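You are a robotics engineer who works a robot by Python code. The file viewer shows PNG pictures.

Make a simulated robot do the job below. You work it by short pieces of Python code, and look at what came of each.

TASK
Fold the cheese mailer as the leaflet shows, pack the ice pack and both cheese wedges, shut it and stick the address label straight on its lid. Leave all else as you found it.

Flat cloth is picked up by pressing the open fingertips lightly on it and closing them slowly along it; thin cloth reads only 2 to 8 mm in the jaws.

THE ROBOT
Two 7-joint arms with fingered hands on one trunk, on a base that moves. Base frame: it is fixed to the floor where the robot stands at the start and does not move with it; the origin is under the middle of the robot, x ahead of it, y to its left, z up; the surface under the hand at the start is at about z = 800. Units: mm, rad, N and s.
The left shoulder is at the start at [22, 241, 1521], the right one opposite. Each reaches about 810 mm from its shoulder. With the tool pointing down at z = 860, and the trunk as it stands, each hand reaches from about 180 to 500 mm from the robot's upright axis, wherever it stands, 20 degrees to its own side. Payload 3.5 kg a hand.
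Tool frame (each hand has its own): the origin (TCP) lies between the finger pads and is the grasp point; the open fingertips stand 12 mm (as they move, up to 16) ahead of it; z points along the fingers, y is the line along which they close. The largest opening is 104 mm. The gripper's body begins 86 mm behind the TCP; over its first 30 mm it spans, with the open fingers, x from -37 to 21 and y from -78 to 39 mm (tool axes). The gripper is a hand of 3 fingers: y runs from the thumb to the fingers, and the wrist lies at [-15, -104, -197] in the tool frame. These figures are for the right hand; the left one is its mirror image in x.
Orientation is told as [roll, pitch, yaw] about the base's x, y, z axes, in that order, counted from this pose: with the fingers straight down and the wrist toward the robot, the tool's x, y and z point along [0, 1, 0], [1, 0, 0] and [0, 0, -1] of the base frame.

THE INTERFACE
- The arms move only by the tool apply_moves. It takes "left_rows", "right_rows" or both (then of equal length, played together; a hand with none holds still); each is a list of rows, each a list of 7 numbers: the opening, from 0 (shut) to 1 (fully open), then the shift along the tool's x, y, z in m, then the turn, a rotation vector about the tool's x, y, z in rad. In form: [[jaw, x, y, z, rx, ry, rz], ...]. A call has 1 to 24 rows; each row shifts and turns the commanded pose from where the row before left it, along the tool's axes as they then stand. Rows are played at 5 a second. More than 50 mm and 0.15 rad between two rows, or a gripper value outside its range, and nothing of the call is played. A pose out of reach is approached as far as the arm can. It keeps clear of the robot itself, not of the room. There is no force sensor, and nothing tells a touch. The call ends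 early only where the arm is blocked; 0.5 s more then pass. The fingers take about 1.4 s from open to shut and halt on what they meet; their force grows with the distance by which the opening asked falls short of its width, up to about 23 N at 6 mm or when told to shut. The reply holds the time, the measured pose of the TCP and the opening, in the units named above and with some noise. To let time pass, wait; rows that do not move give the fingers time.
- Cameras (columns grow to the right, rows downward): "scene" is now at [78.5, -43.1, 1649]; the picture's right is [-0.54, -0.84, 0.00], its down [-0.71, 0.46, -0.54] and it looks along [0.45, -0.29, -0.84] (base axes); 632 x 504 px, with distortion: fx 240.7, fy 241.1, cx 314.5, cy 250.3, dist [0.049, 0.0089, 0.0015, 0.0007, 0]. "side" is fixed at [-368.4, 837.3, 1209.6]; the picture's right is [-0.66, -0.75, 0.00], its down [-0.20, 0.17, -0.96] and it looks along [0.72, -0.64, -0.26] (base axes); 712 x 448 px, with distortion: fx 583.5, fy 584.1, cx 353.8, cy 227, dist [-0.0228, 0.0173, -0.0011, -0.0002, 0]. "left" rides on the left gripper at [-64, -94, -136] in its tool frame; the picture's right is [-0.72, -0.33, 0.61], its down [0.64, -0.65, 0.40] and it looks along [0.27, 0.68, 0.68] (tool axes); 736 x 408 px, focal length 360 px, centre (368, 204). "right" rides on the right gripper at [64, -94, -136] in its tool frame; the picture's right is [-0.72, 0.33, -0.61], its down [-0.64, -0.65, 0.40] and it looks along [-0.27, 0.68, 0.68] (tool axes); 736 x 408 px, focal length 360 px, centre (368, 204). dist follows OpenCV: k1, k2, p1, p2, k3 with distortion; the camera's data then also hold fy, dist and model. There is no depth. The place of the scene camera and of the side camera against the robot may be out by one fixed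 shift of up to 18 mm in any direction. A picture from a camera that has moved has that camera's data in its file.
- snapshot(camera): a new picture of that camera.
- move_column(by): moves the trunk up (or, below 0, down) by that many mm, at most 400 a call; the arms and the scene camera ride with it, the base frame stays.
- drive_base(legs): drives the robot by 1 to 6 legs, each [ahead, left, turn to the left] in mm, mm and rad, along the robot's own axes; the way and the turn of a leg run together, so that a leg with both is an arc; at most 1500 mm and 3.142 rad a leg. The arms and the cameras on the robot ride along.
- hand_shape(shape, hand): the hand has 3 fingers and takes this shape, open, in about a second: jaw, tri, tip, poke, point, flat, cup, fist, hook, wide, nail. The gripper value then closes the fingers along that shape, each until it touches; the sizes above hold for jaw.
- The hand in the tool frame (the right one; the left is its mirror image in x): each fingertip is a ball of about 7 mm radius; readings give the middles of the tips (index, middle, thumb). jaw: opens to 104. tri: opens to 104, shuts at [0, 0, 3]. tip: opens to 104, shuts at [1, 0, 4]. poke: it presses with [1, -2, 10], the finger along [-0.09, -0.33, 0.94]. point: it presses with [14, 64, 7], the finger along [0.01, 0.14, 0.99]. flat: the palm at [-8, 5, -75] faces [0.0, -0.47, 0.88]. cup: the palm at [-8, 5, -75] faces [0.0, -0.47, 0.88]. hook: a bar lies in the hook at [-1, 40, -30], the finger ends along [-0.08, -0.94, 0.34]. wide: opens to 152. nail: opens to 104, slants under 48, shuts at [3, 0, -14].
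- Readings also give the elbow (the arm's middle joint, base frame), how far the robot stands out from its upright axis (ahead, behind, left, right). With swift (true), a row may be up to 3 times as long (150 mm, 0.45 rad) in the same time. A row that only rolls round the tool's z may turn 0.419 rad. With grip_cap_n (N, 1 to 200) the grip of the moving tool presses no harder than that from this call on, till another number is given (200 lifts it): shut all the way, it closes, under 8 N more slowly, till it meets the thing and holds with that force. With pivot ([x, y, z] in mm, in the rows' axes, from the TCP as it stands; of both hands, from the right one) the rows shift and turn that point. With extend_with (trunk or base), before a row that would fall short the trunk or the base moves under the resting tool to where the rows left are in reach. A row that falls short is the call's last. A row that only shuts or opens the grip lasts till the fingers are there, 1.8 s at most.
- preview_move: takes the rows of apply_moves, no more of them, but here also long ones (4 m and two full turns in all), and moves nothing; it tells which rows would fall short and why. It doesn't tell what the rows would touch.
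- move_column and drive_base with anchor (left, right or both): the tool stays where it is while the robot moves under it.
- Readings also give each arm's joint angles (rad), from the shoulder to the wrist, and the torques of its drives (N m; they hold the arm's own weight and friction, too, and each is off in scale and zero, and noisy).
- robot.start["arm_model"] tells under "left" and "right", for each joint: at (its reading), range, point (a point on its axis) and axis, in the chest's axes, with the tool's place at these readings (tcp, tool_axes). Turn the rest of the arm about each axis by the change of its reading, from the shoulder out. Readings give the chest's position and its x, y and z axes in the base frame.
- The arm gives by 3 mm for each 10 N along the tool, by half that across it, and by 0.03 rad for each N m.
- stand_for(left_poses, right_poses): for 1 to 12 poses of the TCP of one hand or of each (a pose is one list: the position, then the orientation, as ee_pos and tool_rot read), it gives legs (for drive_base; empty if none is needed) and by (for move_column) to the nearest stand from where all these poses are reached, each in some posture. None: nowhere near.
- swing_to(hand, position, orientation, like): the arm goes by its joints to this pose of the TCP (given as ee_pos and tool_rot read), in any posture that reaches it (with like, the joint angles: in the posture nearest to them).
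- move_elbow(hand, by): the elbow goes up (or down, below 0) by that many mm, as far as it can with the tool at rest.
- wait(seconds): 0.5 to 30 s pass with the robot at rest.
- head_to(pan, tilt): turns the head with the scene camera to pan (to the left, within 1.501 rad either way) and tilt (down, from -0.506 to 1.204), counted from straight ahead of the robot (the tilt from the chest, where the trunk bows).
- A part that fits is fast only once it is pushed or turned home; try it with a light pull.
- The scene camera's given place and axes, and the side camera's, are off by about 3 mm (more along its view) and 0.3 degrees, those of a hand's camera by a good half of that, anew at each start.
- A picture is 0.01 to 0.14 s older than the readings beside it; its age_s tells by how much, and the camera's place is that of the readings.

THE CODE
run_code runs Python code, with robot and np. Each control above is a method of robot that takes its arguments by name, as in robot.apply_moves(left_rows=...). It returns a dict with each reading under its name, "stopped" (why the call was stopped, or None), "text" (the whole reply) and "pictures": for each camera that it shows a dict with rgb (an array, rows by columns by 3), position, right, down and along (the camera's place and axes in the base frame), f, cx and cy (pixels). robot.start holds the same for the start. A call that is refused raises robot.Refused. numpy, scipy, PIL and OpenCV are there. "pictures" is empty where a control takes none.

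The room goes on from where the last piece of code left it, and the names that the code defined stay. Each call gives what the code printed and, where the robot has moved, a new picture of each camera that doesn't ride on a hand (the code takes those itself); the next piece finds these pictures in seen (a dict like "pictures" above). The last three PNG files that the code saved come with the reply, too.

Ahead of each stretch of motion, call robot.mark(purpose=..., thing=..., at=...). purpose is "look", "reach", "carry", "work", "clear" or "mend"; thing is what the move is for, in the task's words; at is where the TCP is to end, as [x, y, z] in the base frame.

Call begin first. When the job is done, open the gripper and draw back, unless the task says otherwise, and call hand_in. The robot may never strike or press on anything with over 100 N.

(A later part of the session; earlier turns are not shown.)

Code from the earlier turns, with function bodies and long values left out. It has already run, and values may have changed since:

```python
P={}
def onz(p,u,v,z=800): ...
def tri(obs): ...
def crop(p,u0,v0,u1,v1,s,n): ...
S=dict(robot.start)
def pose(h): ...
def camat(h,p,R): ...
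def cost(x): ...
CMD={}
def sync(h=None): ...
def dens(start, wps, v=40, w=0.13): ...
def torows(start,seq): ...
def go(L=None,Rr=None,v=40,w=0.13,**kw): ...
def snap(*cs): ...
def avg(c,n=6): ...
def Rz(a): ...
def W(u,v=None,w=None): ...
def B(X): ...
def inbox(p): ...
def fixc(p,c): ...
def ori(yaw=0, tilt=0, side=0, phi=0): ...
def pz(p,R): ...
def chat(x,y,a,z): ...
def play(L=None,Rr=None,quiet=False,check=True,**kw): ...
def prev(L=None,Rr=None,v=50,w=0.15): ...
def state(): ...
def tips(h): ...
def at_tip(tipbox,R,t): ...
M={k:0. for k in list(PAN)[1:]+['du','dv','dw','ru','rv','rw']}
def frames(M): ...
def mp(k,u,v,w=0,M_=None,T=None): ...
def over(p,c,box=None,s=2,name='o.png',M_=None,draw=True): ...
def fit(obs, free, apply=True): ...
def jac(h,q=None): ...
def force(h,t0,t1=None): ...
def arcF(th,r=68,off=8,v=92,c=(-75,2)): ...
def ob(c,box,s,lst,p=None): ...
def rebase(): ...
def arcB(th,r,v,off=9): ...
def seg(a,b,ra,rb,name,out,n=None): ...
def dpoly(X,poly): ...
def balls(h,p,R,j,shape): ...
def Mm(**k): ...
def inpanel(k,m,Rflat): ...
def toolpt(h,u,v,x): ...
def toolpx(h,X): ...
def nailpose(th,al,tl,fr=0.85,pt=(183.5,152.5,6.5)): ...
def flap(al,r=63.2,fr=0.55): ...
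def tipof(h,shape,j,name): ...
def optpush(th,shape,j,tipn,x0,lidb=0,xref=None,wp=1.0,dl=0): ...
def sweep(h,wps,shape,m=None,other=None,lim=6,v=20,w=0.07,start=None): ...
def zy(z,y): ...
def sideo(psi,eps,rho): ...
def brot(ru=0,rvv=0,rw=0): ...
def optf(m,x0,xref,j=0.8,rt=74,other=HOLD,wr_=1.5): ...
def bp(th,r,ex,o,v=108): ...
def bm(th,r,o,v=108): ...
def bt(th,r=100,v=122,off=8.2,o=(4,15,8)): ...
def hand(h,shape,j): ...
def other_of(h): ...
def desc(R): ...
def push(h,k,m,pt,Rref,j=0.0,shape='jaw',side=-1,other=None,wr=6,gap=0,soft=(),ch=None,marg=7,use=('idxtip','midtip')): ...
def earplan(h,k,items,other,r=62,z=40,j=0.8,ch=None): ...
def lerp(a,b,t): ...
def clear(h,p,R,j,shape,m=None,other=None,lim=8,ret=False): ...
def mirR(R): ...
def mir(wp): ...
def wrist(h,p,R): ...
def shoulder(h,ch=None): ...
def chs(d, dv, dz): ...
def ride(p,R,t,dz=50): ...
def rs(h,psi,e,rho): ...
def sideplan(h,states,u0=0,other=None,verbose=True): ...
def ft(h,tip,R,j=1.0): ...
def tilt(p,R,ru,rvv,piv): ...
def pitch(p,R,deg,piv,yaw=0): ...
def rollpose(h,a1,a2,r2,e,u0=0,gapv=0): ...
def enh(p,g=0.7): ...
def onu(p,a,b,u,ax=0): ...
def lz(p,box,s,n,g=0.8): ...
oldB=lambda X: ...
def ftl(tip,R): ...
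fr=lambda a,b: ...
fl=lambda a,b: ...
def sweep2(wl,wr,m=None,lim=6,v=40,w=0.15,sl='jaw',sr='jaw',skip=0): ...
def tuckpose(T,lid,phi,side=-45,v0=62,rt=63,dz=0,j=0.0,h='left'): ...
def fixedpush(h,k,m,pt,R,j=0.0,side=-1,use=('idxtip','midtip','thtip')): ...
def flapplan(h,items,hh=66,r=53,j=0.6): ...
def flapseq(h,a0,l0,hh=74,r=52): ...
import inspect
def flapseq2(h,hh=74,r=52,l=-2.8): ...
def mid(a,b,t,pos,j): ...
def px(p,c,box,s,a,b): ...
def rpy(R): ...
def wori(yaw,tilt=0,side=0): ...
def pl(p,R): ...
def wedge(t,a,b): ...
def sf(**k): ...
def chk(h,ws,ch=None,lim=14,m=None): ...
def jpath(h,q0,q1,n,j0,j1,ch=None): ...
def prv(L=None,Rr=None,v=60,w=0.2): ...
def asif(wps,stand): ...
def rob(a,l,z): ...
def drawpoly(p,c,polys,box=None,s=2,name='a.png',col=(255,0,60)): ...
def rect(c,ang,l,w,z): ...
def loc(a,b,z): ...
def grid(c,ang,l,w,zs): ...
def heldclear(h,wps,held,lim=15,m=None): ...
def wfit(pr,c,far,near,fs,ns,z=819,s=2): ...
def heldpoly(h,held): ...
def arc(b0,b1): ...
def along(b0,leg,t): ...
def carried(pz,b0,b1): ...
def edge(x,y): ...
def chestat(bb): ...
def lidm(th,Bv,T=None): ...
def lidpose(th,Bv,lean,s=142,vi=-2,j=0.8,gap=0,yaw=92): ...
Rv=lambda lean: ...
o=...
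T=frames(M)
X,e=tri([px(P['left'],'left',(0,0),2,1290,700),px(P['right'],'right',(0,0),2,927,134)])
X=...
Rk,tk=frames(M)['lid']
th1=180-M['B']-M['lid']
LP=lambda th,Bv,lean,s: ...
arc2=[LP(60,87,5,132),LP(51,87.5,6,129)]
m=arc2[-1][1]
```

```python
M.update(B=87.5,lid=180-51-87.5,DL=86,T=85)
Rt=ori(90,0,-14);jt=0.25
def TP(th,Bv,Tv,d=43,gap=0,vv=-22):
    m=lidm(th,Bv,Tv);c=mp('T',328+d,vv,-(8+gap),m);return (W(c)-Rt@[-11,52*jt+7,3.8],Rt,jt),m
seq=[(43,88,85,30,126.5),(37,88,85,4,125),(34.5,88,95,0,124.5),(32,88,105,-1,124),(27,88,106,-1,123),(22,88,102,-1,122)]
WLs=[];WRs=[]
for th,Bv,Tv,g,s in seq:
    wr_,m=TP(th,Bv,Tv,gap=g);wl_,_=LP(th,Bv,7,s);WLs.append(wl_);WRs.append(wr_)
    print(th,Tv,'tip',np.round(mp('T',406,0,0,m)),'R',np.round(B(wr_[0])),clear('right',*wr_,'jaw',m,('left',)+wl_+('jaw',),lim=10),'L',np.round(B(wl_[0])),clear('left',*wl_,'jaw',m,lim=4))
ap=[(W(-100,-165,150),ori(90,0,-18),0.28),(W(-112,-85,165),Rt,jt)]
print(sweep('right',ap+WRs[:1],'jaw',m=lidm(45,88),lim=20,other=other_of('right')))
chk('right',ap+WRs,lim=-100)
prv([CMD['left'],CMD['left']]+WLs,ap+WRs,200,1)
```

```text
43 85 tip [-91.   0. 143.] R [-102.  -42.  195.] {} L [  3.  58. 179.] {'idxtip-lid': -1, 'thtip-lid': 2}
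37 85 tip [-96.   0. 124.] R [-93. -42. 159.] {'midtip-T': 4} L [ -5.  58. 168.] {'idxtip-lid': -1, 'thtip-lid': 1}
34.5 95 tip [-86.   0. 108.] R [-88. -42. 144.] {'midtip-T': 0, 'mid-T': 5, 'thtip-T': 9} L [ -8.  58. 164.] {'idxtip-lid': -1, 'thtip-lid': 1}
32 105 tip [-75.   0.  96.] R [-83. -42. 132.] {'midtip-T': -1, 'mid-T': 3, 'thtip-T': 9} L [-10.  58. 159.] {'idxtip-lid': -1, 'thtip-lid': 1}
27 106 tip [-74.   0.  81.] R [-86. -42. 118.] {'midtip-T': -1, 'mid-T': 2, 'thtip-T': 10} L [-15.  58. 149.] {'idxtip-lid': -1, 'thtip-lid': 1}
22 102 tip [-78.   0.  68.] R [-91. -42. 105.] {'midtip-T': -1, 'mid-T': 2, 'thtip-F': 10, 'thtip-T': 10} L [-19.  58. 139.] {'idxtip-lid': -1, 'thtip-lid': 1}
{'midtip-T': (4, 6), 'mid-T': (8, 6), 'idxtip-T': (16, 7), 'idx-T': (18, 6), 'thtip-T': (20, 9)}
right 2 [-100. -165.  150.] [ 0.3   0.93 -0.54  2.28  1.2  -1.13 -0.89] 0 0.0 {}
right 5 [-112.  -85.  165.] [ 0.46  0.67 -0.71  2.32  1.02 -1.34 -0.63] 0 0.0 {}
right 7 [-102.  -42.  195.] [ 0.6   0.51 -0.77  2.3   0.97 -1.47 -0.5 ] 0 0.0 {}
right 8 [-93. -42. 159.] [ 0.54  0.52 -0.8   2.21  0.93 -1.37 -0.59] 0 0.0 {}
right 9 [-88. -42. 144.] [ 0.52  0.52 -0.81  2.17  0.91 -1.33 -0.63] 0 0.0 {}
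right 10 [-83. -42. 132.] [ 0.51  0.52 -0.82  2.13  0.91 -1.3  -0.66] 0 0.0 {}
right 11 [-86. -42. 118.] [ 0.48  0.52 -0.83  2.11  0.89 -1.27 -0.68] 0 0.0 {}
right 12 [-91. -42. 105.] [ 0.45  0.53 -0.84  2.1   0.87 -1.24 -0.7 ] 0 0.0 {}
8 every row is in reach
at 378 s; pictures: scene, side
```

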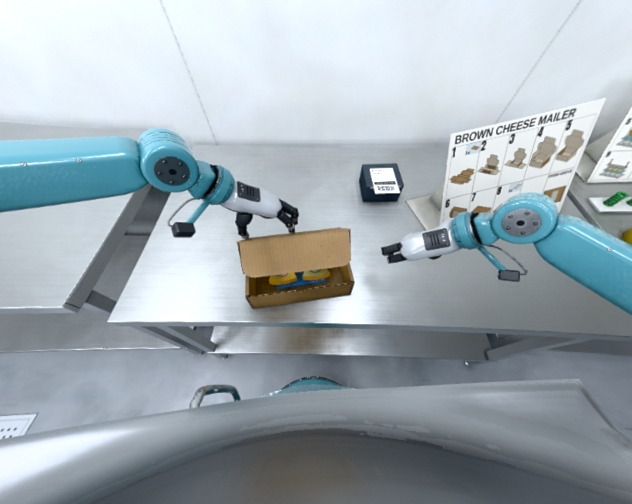

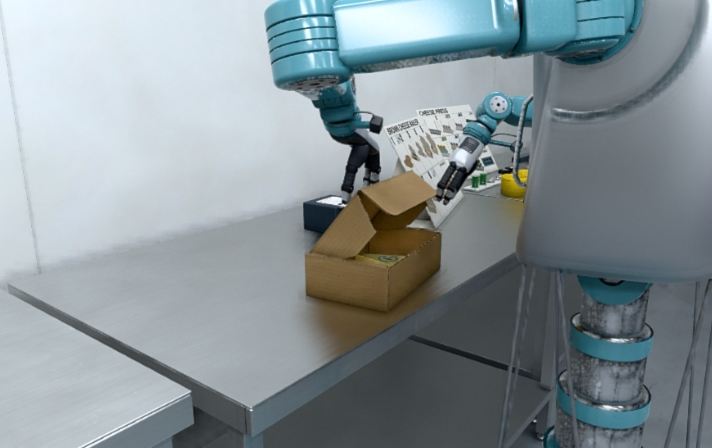

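```python
ap=[(W(-100,-168,150),ori(90,0,-18),0.28),(W(-114,-90,162),Rt,jt),(W(-104,-46,166),Rt,jt)]
n1=len(dens(CMD['right'],ap+[WRs[1]],40,0.13));print(n1,sweep('right',ap,'jaw',m=lidm(37,88),lim=20))
wl=[WLs[0]+(2,),WLs[1]+(2,),WLs[1]+(n1-4,),WLs[2]+(1,),WLs[3]+(2,)]
wr=ap+[WRs[1],WRs[2]+(1,),WRs[3]+(2,)]
robot.mark(purpose='work',thing='shut the lid, tuck flap inside the front wall',at=list(map(float,WRs[3][0])))
go(L=wl,Rr=wr)
for c in ['left','scene','right','side']: avg(c,2)
m=lidm(32,88,105)
over(P['left'],'left',None,2,'a.png',M_=m);over(P['right'],'right',None,2,'b.png',M_=m);over(P['side'],'side',(280,150,460,320),6,'c.png',M_=m,draw=False)
```

```text
9 {'midtip-T': (11, 6), 'mid-T': (18, 5)}
left box [-12.8  58.5 159. ] gap 82.6 err [-2.4  0.7  0.1] [ 0.002  0.001 -0.001] q [1.438, 0.709, -1.737, 1.918, 1.379, -0.679, -0.298]
right box [-84.2 -41.6 133.3] gap 25.5 err [-1.5  0.4  1.3] [ 0.001 -0.003 -0.002] q [0.504, 0.51, -0.817, 2.131, 0.901, -1.309, -0.661]
at 381 s; pictures: scene, side, a.png, b.png, c.png
```

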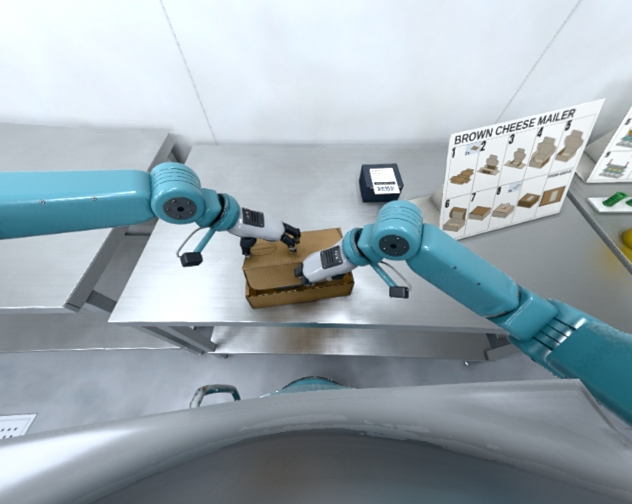

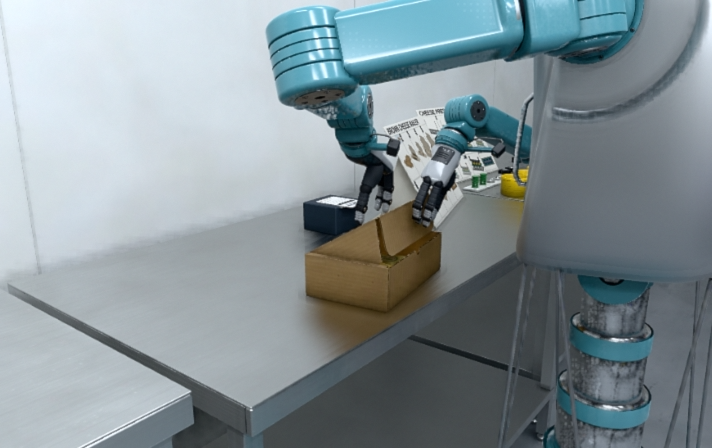

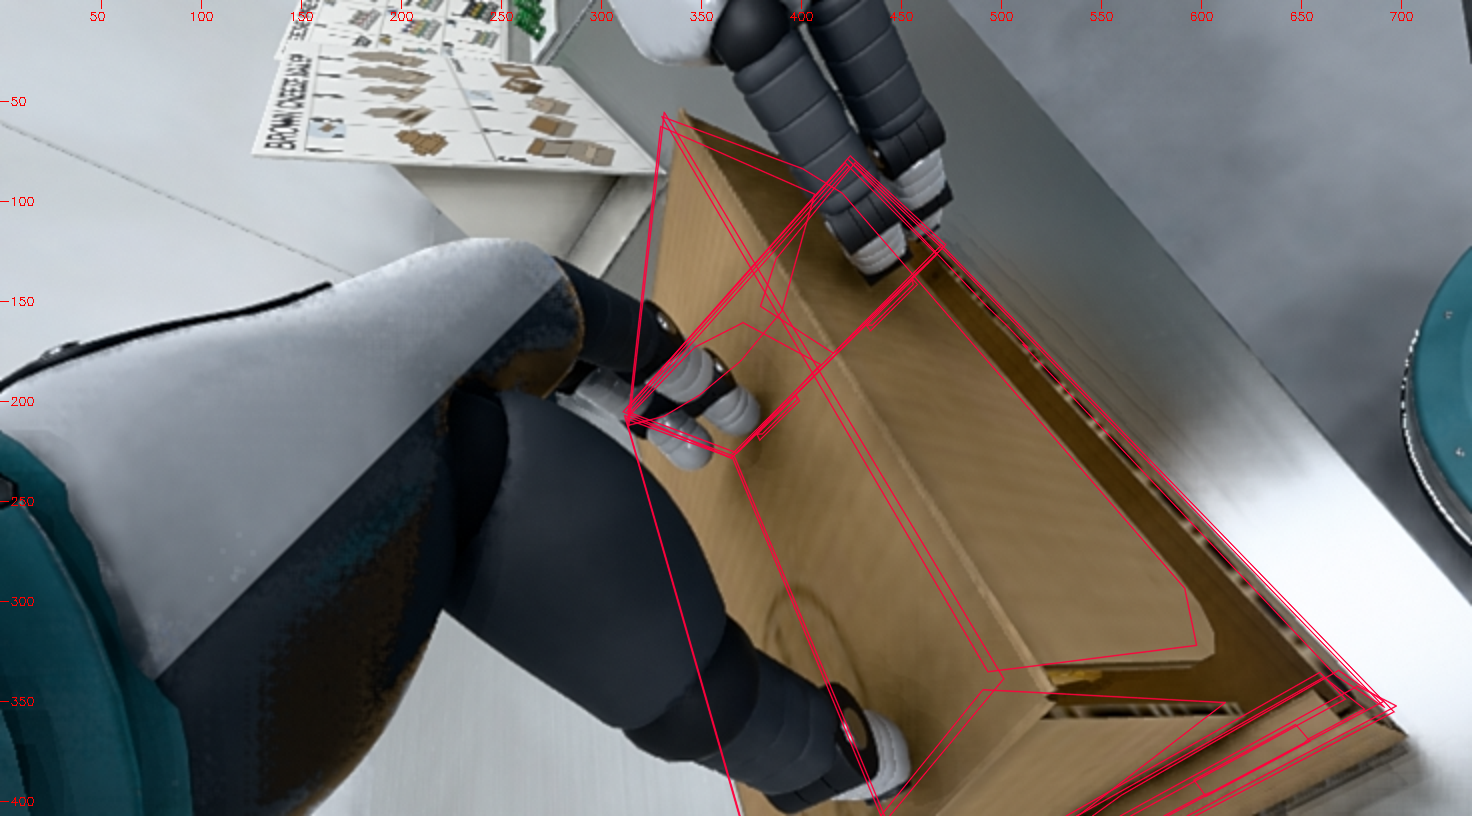

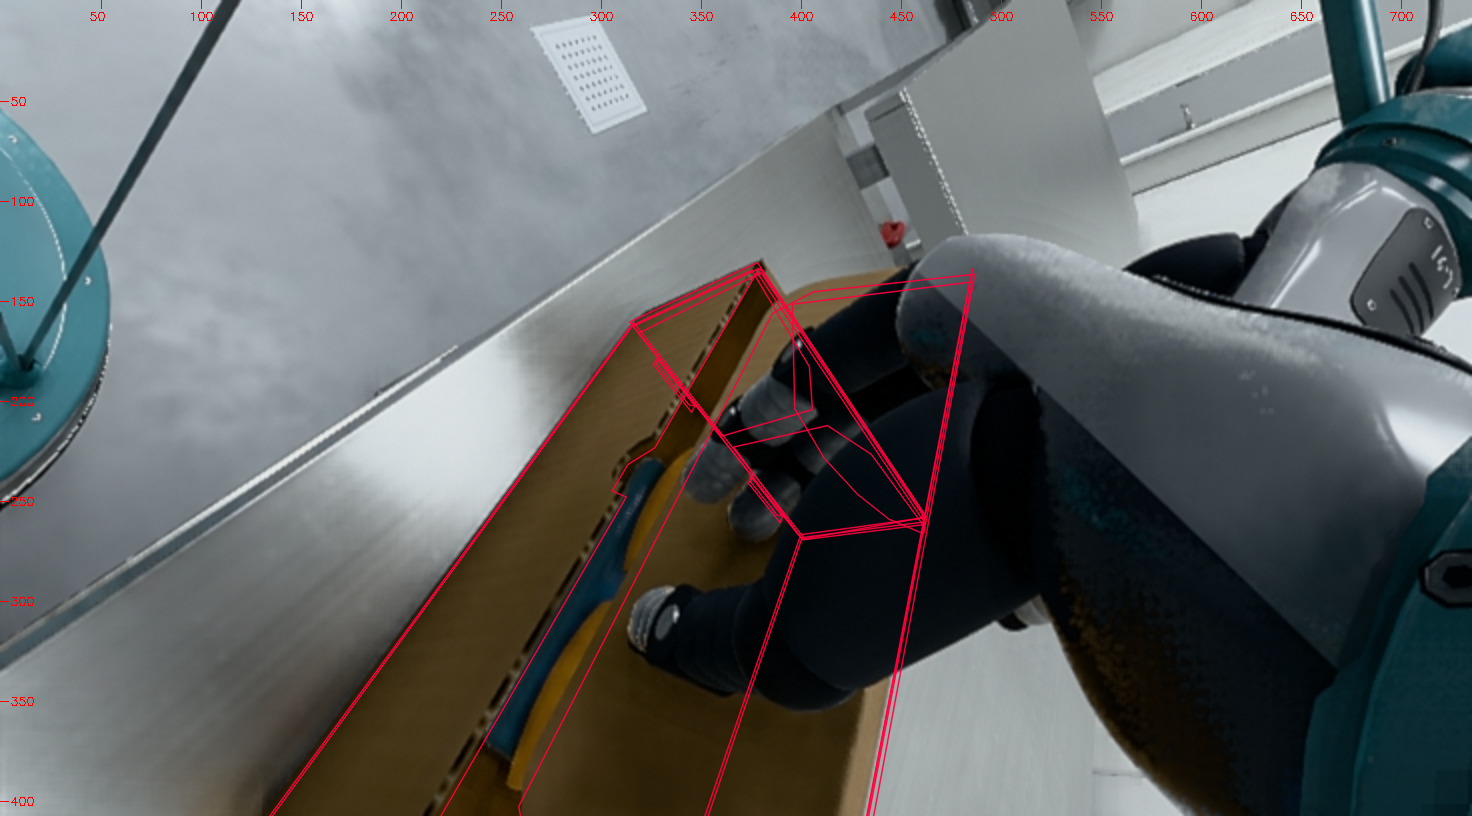

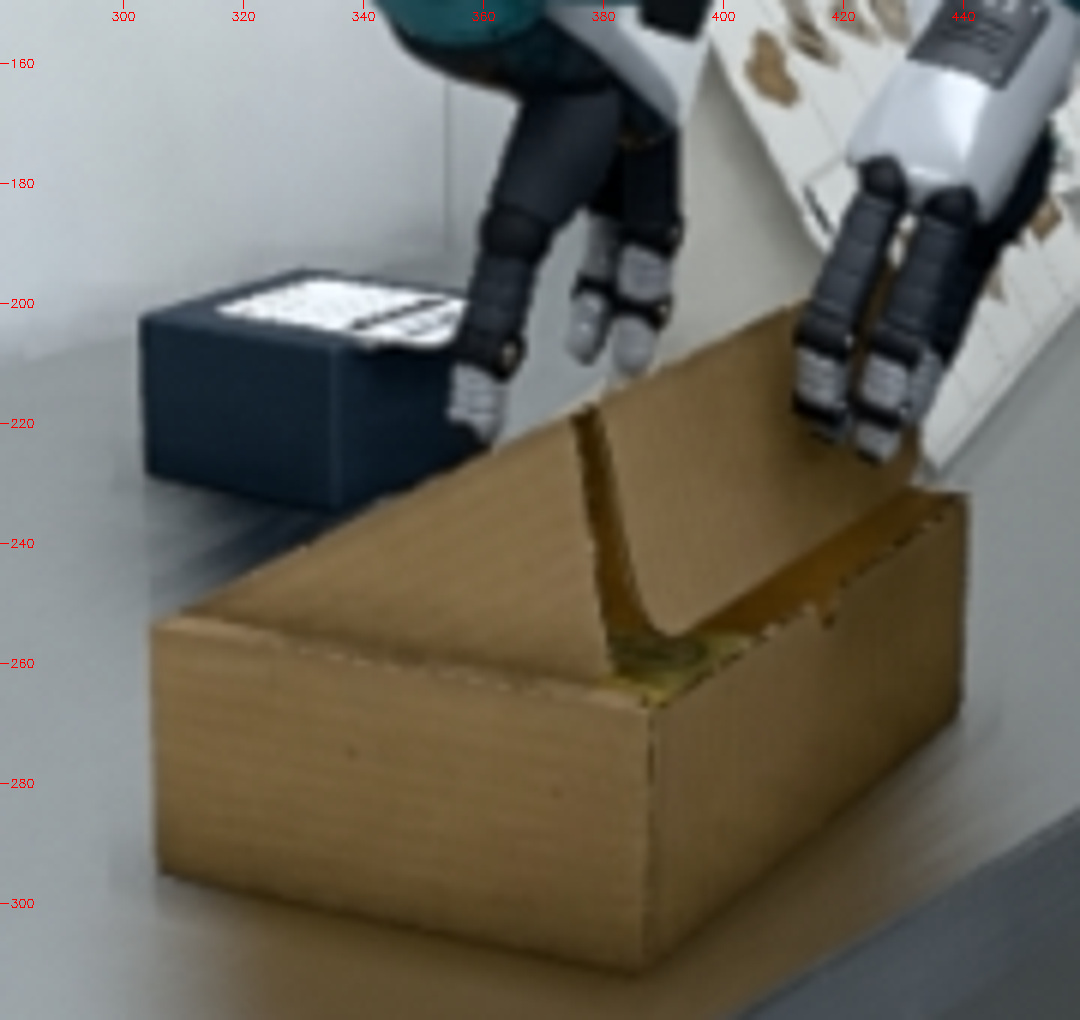

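```python
o=ob('left',(0,0),2,[('lid',328,118,1055,697),('lid',328,-118,683,108),('T',392,114,1193,660),('T',406,96,1208,600),('DL',297,189,1236,709)])+ob('right',(0,0),2,[('T',406,-40,527,785),('T',406,98,790,297)])
M.update(B=88,lid=60,T=105)
fit(o[:5],['B','lid','T','dv'],apply=False)
fit(o[:5],['B','lid','T'],apply=True)
print(180-M['B']-M['lid'],np.round(mp('T',406,0,0),1),np.round(mp('lid',328,0,0),1))
Rk,tk=frames(M)['lid'];print(np.round((tips('left')-tk)@Rk-[164.5,0,0],1));Rk,tk=frames(M)['T'];print(np.round((tips('right')-tk)@Rk-[328,0,0],1))
over(P['left'],'left',(300,40,736,408),3,'a.png');over(P['right'],'right',(180,100,560,408),3.5,'b.png');over(P['side'],'side',(280,150,460,320),6,'c.png')
```

```text
{'B': 87.7, 'lid': 63.1, 'T': 106.4, 'dv': 1.3} [[-0.6, -3.7], [0.1, 3.1], [11.3, 3.1], [-11.0, -1.8], [0.9, 0.9]]
{'B': 87.7, 'lid': 63.4, 'T': 107.7} [[-0.5, -8.1], [1.0, 2.6], [7.2, 2.2], [-15.1, -1.7], [-0.7, -1.8]]
28.80585208643671 [-71.2   0.   85.7] [-56.1   0.  162.2]
[[126.1  11.4 -12.5]
 [112.9  11.2 -23.8]
 [124.  108.2 -13.8]]
[[ 39.7 -22.1 -24.9]
 [ 30.7 -21.4 -11.2]
 [ 35.9 -62.  -21. ]]
at 381 s; pictures: a.png, b.png, c.png
```

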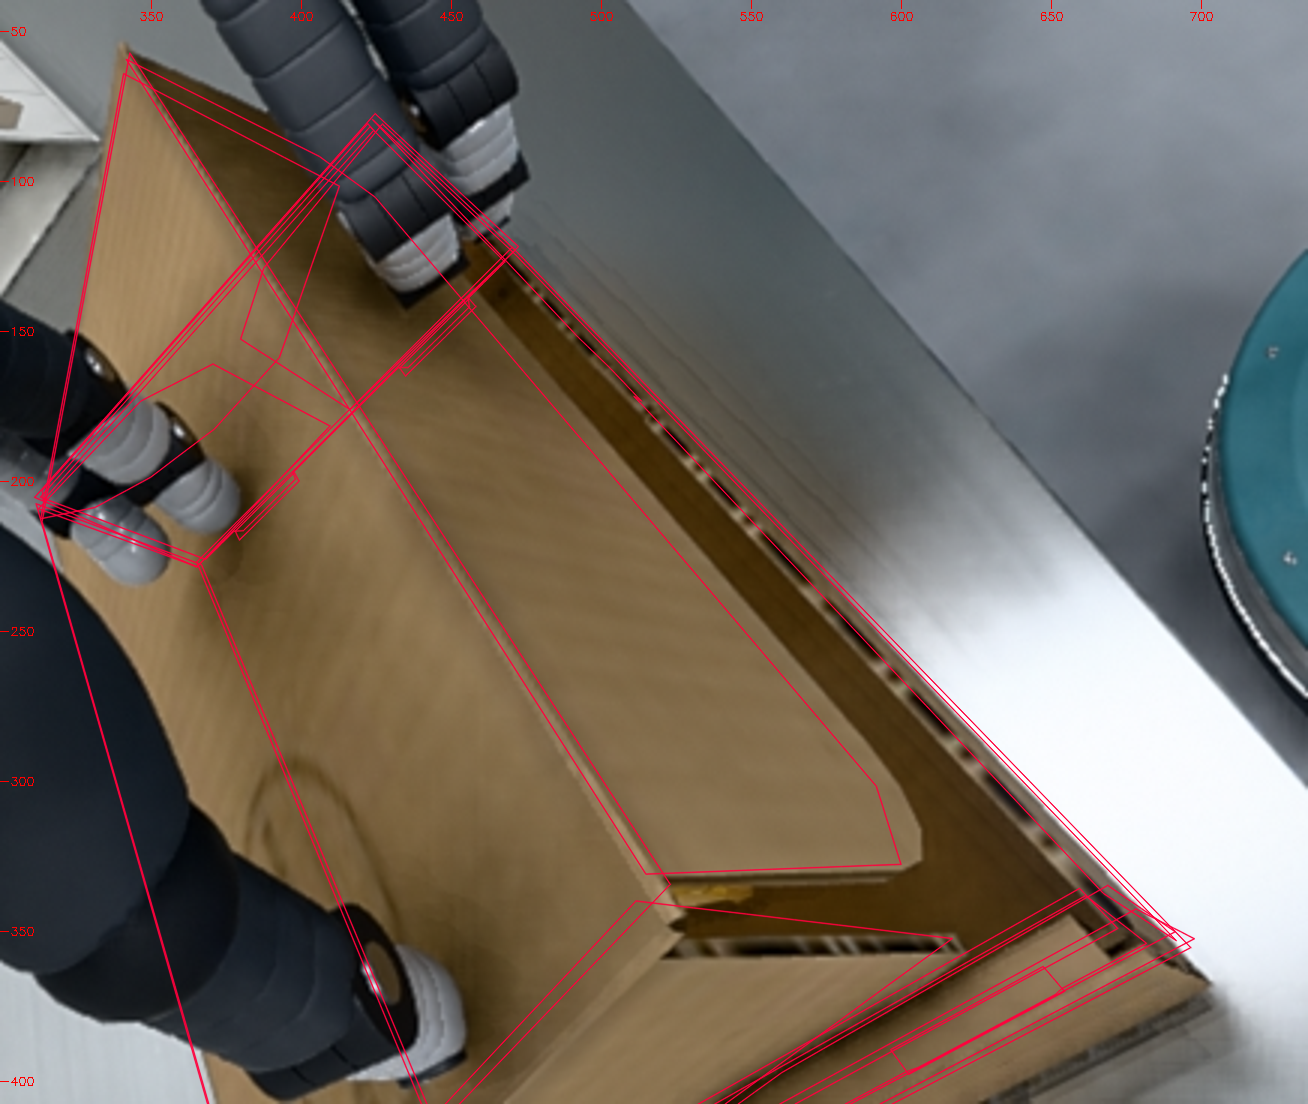

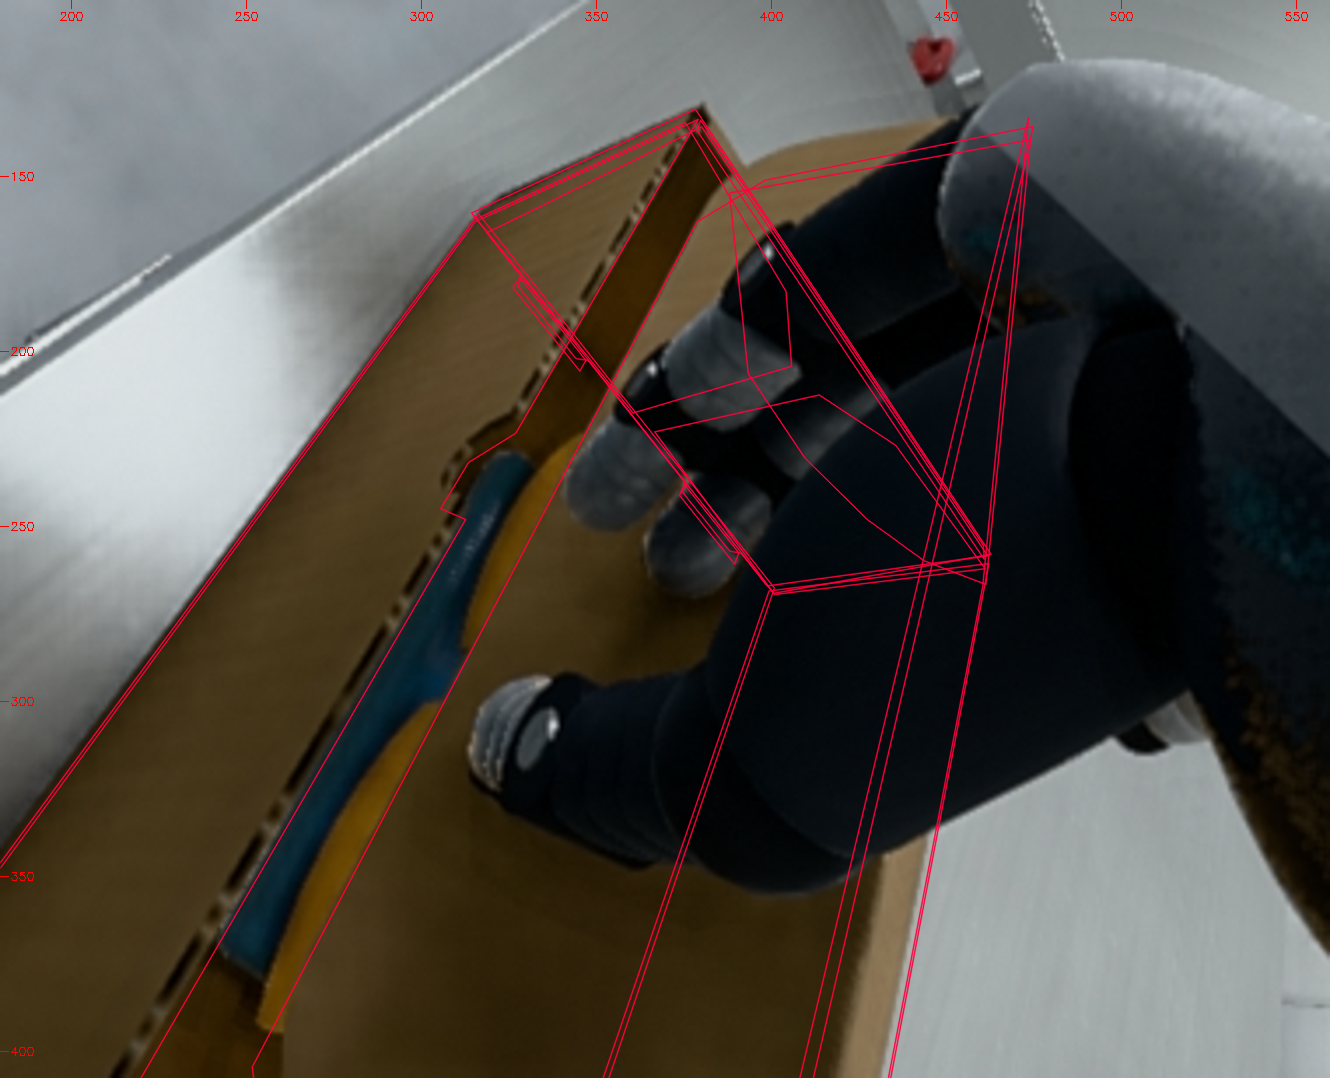

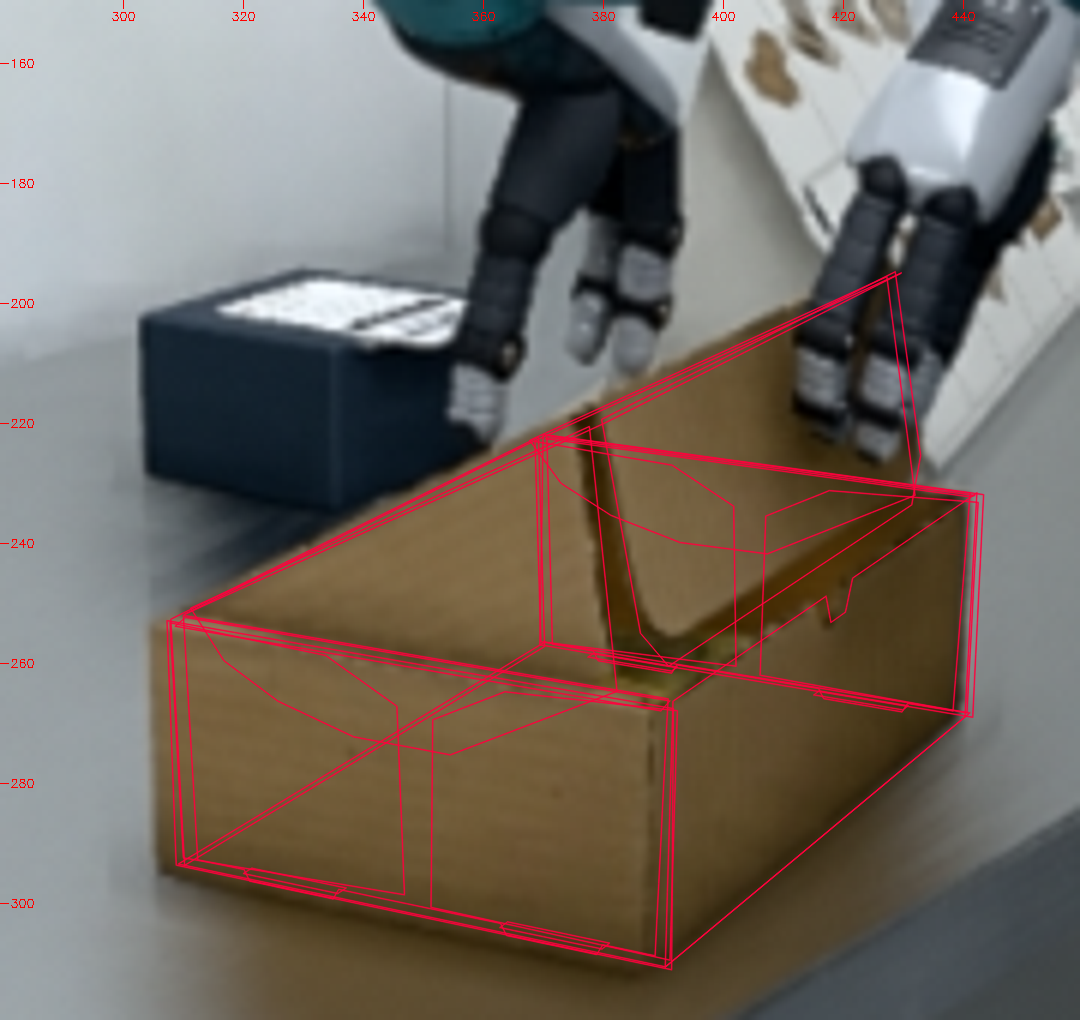

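```python
wl20=LP(20.5,88,7,122)[0];wl26=LP(25.5,88,7,123)[0]
go(L=[wl26+(1,),wl20+(2,)],Rr=[WRs[4]+(1,),WRs[5]+(2,)])
for c in ['left','right','side']: avg(c,2)
m=lidm(20,88,102)
over(P['left'],'left',(300,40,736,408),3,'a.png',M_=m);over(P['right'],'right',(180,100,560,408),3.5,'b.png',M_=m,draw=False);over(P['side'],'side',(280,150,460,320),6,'c.png',M_=m,draw=False)
```

```text
left box [-21.2  59.4 137.6] gap 81.7 err [-0.4  1.6  1. ] [-0.002 -0.002 -0.001] q [1.388, 0.709, -1.754, 1.925, 1.3, -0.646, -0.264]
right box [-91.6 -42.4 104.9] gap 24.9 err [-0.8 -0.4  0.3] [-0.001 -0.004 -0.002] q [0.449, 0.522, -0.843, 2.1, 0.859, -1.239, -0.698]
at 383 s; pictures: scene, side, a.png, b.png, c.png
```

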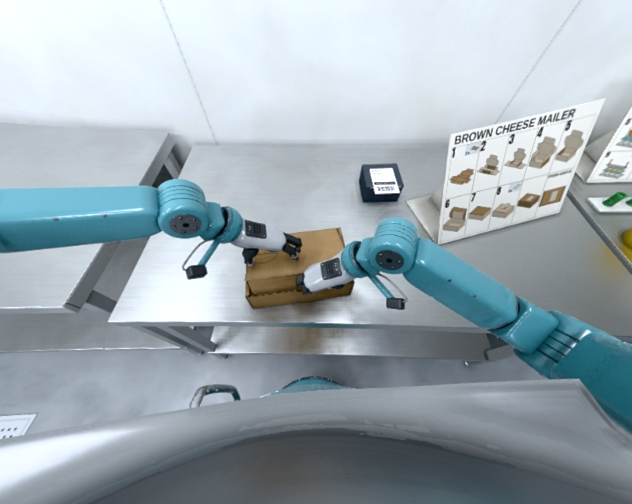

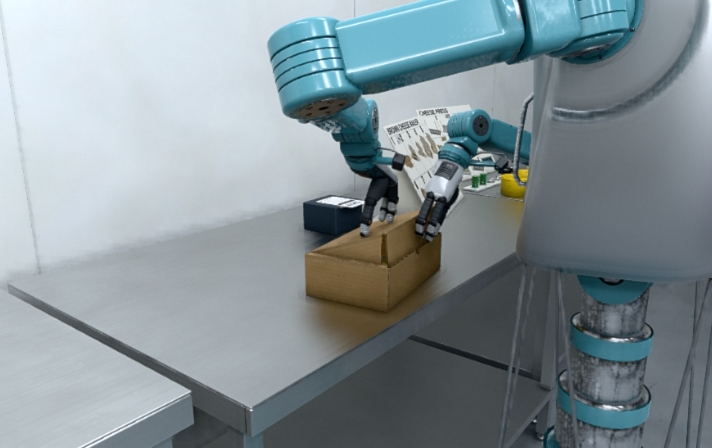

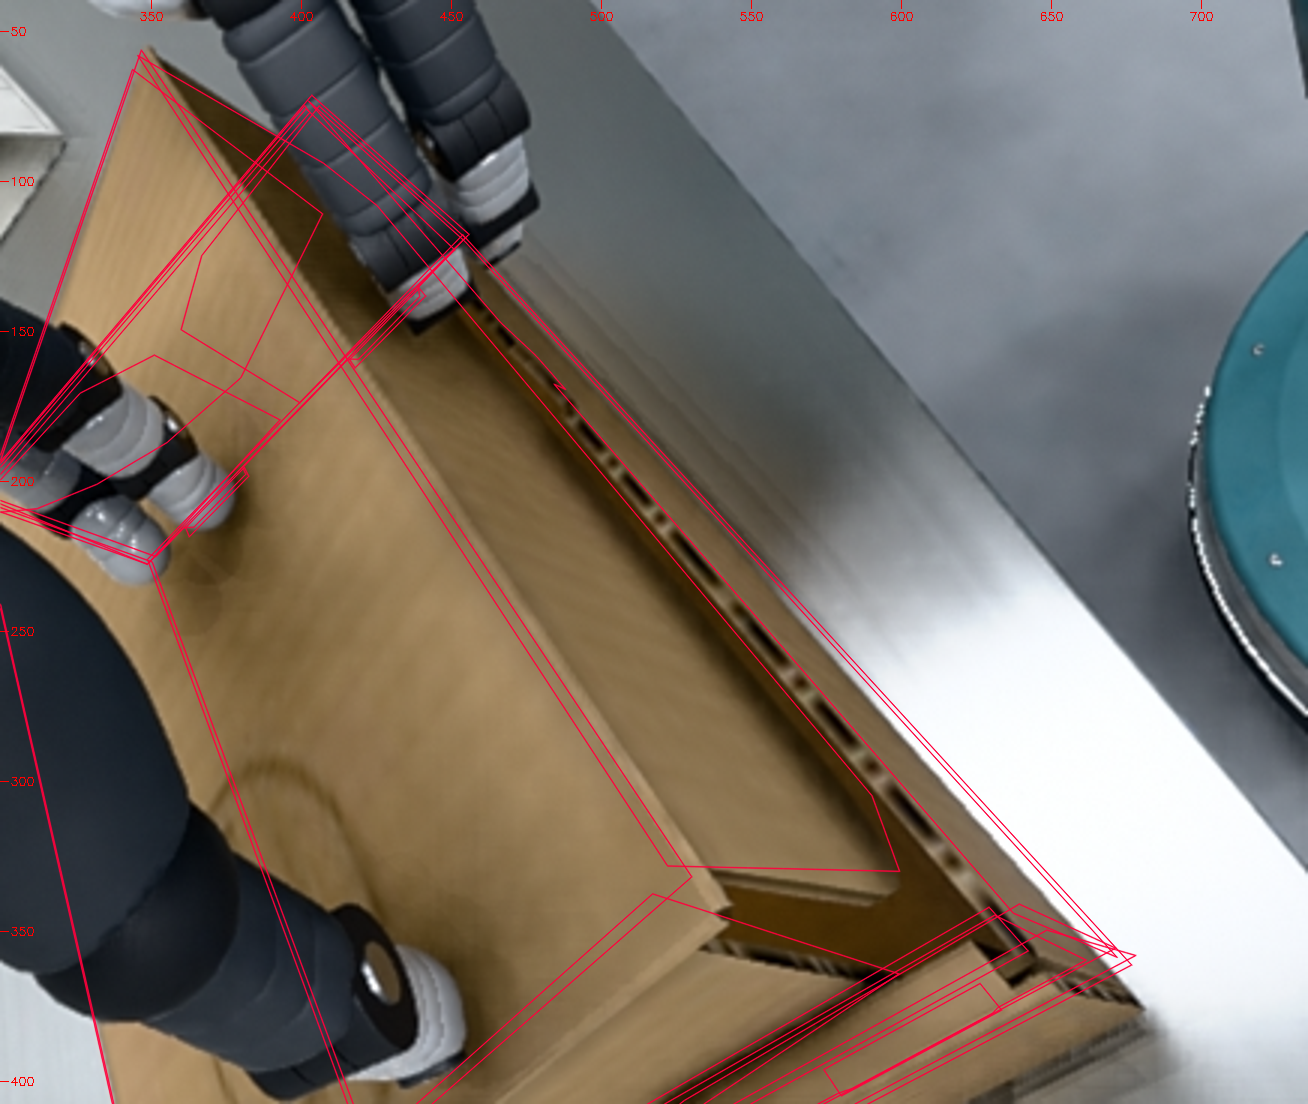

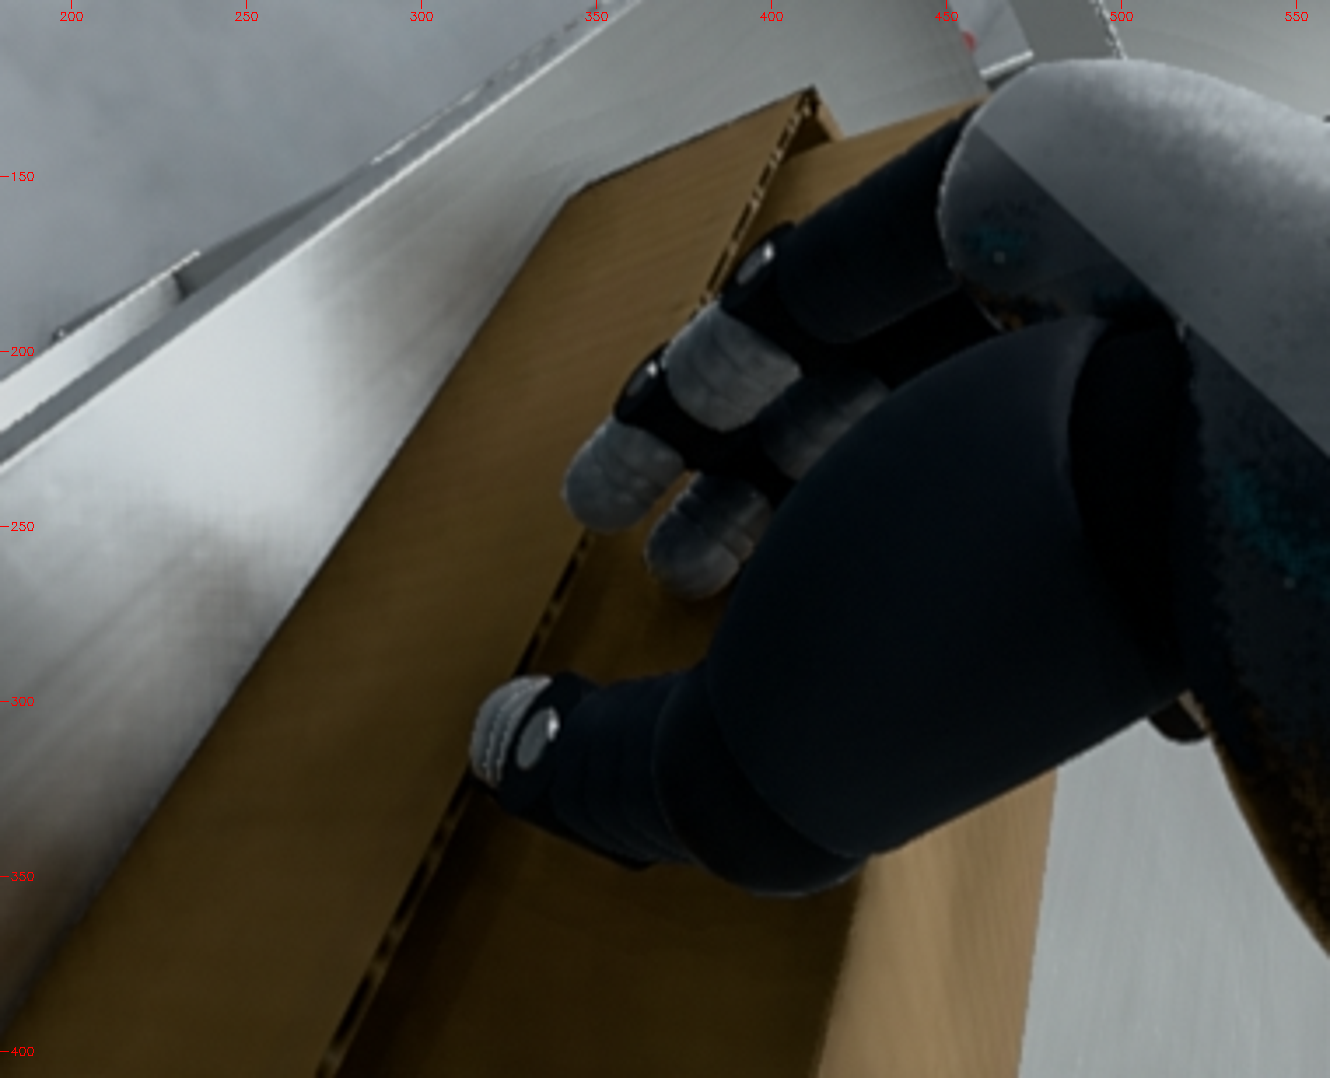

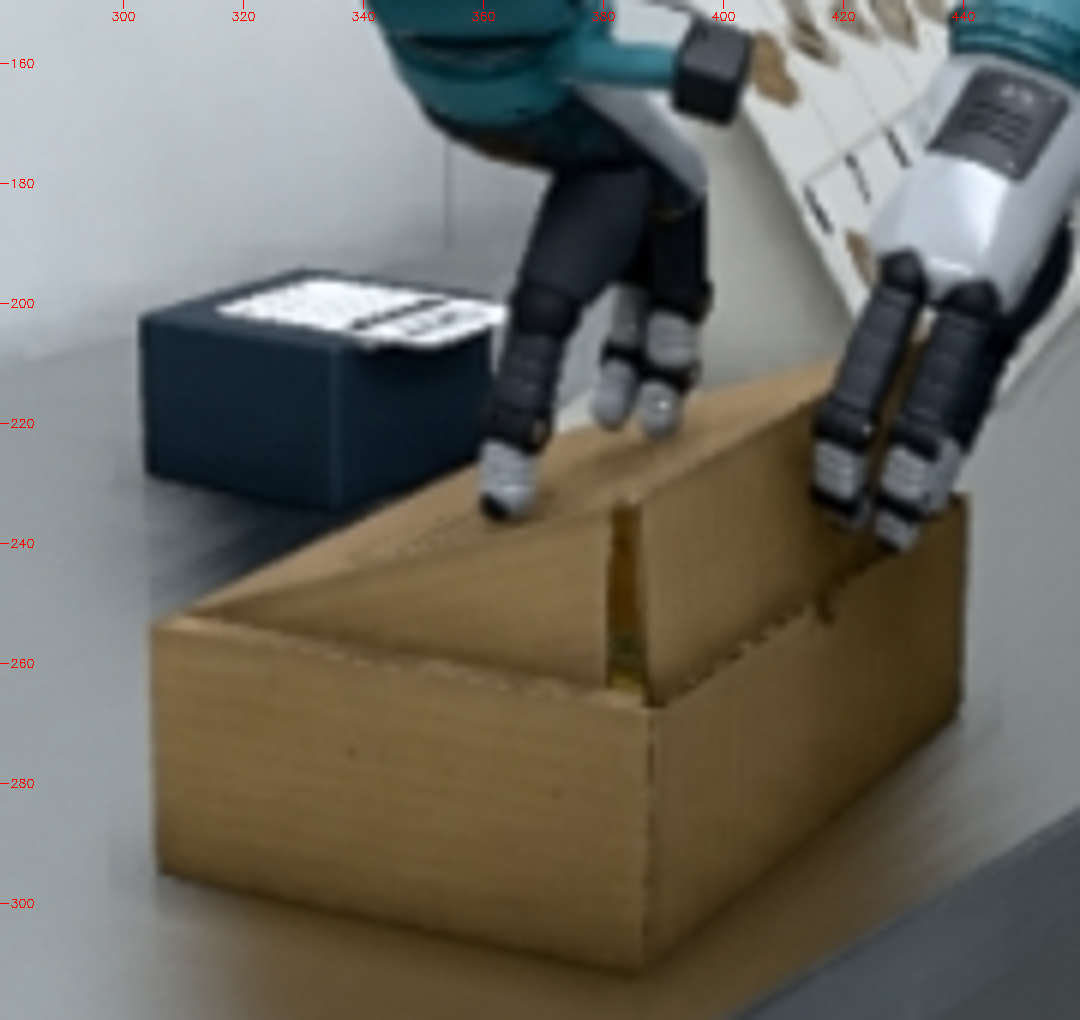

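```python
t0L=list(S['left_joint torques'])
wl=[LP(17,88,7,122)[0]+(1,),LP(11,88.5,7,121.5)[0]+(2,),LP(5,89,7,121)[0]+(2,),LP(0.5,89.5,7,120.5)[0]+(2,)]
wr=[(W(-99,-44,108),Rt,jt,1),(W(-112,-70,122),Rt,jt,2),(W(-108,-130,135),Rt,jt,3)]
robot.mark(purpose='work',thing='shut the lid',at=list(map(float,wl[-1][0])))
go(L=wl,Rr=wr);print(np.round(tips('left'),1),force('left',t0L))
for c in ['left','right','side','scene']: avg(c,3)
m=lidm(0,89.5,90)
over(P['left'],'left',(300,40,736,408),3,'a.png',M_=m);over(P['right'],'right',(150,0,600,408),3,'b.png',M_=m,draw=False);over(P['side'],'side',(280,150,460,320),6,'c.png',M_=m,draw=False)
```

```text
left box [-31.3  58.4  95.9] gap 82.6 err [0.2 0.7 0.5] [ 0.001  0.003 -0.003] q [1.295, 0.684, -1.78, 1.883, 1.192, -0.593, -0.243]
right box [-107.7 -128.8  136.4] gap 24.4 err [0.3 1.2 1.4] [ 0.002 -0.003 -0.003] q [0.379, 0.833, -0.672, 2.257, 1.112, -1.18, -0.78]
[[-35.5  10.3  91.8]
 [-18.9  11.1  95.6]
 [-33.2 108.2  92.2]] (array([-0.6,  0.7,  0.4]), array([-0.  , -0.03,  0.03,  0.01, -0.08, -0.11,  0.12]))
at 384 s; pictures: scene, side, a.png, b.png, c.png
```

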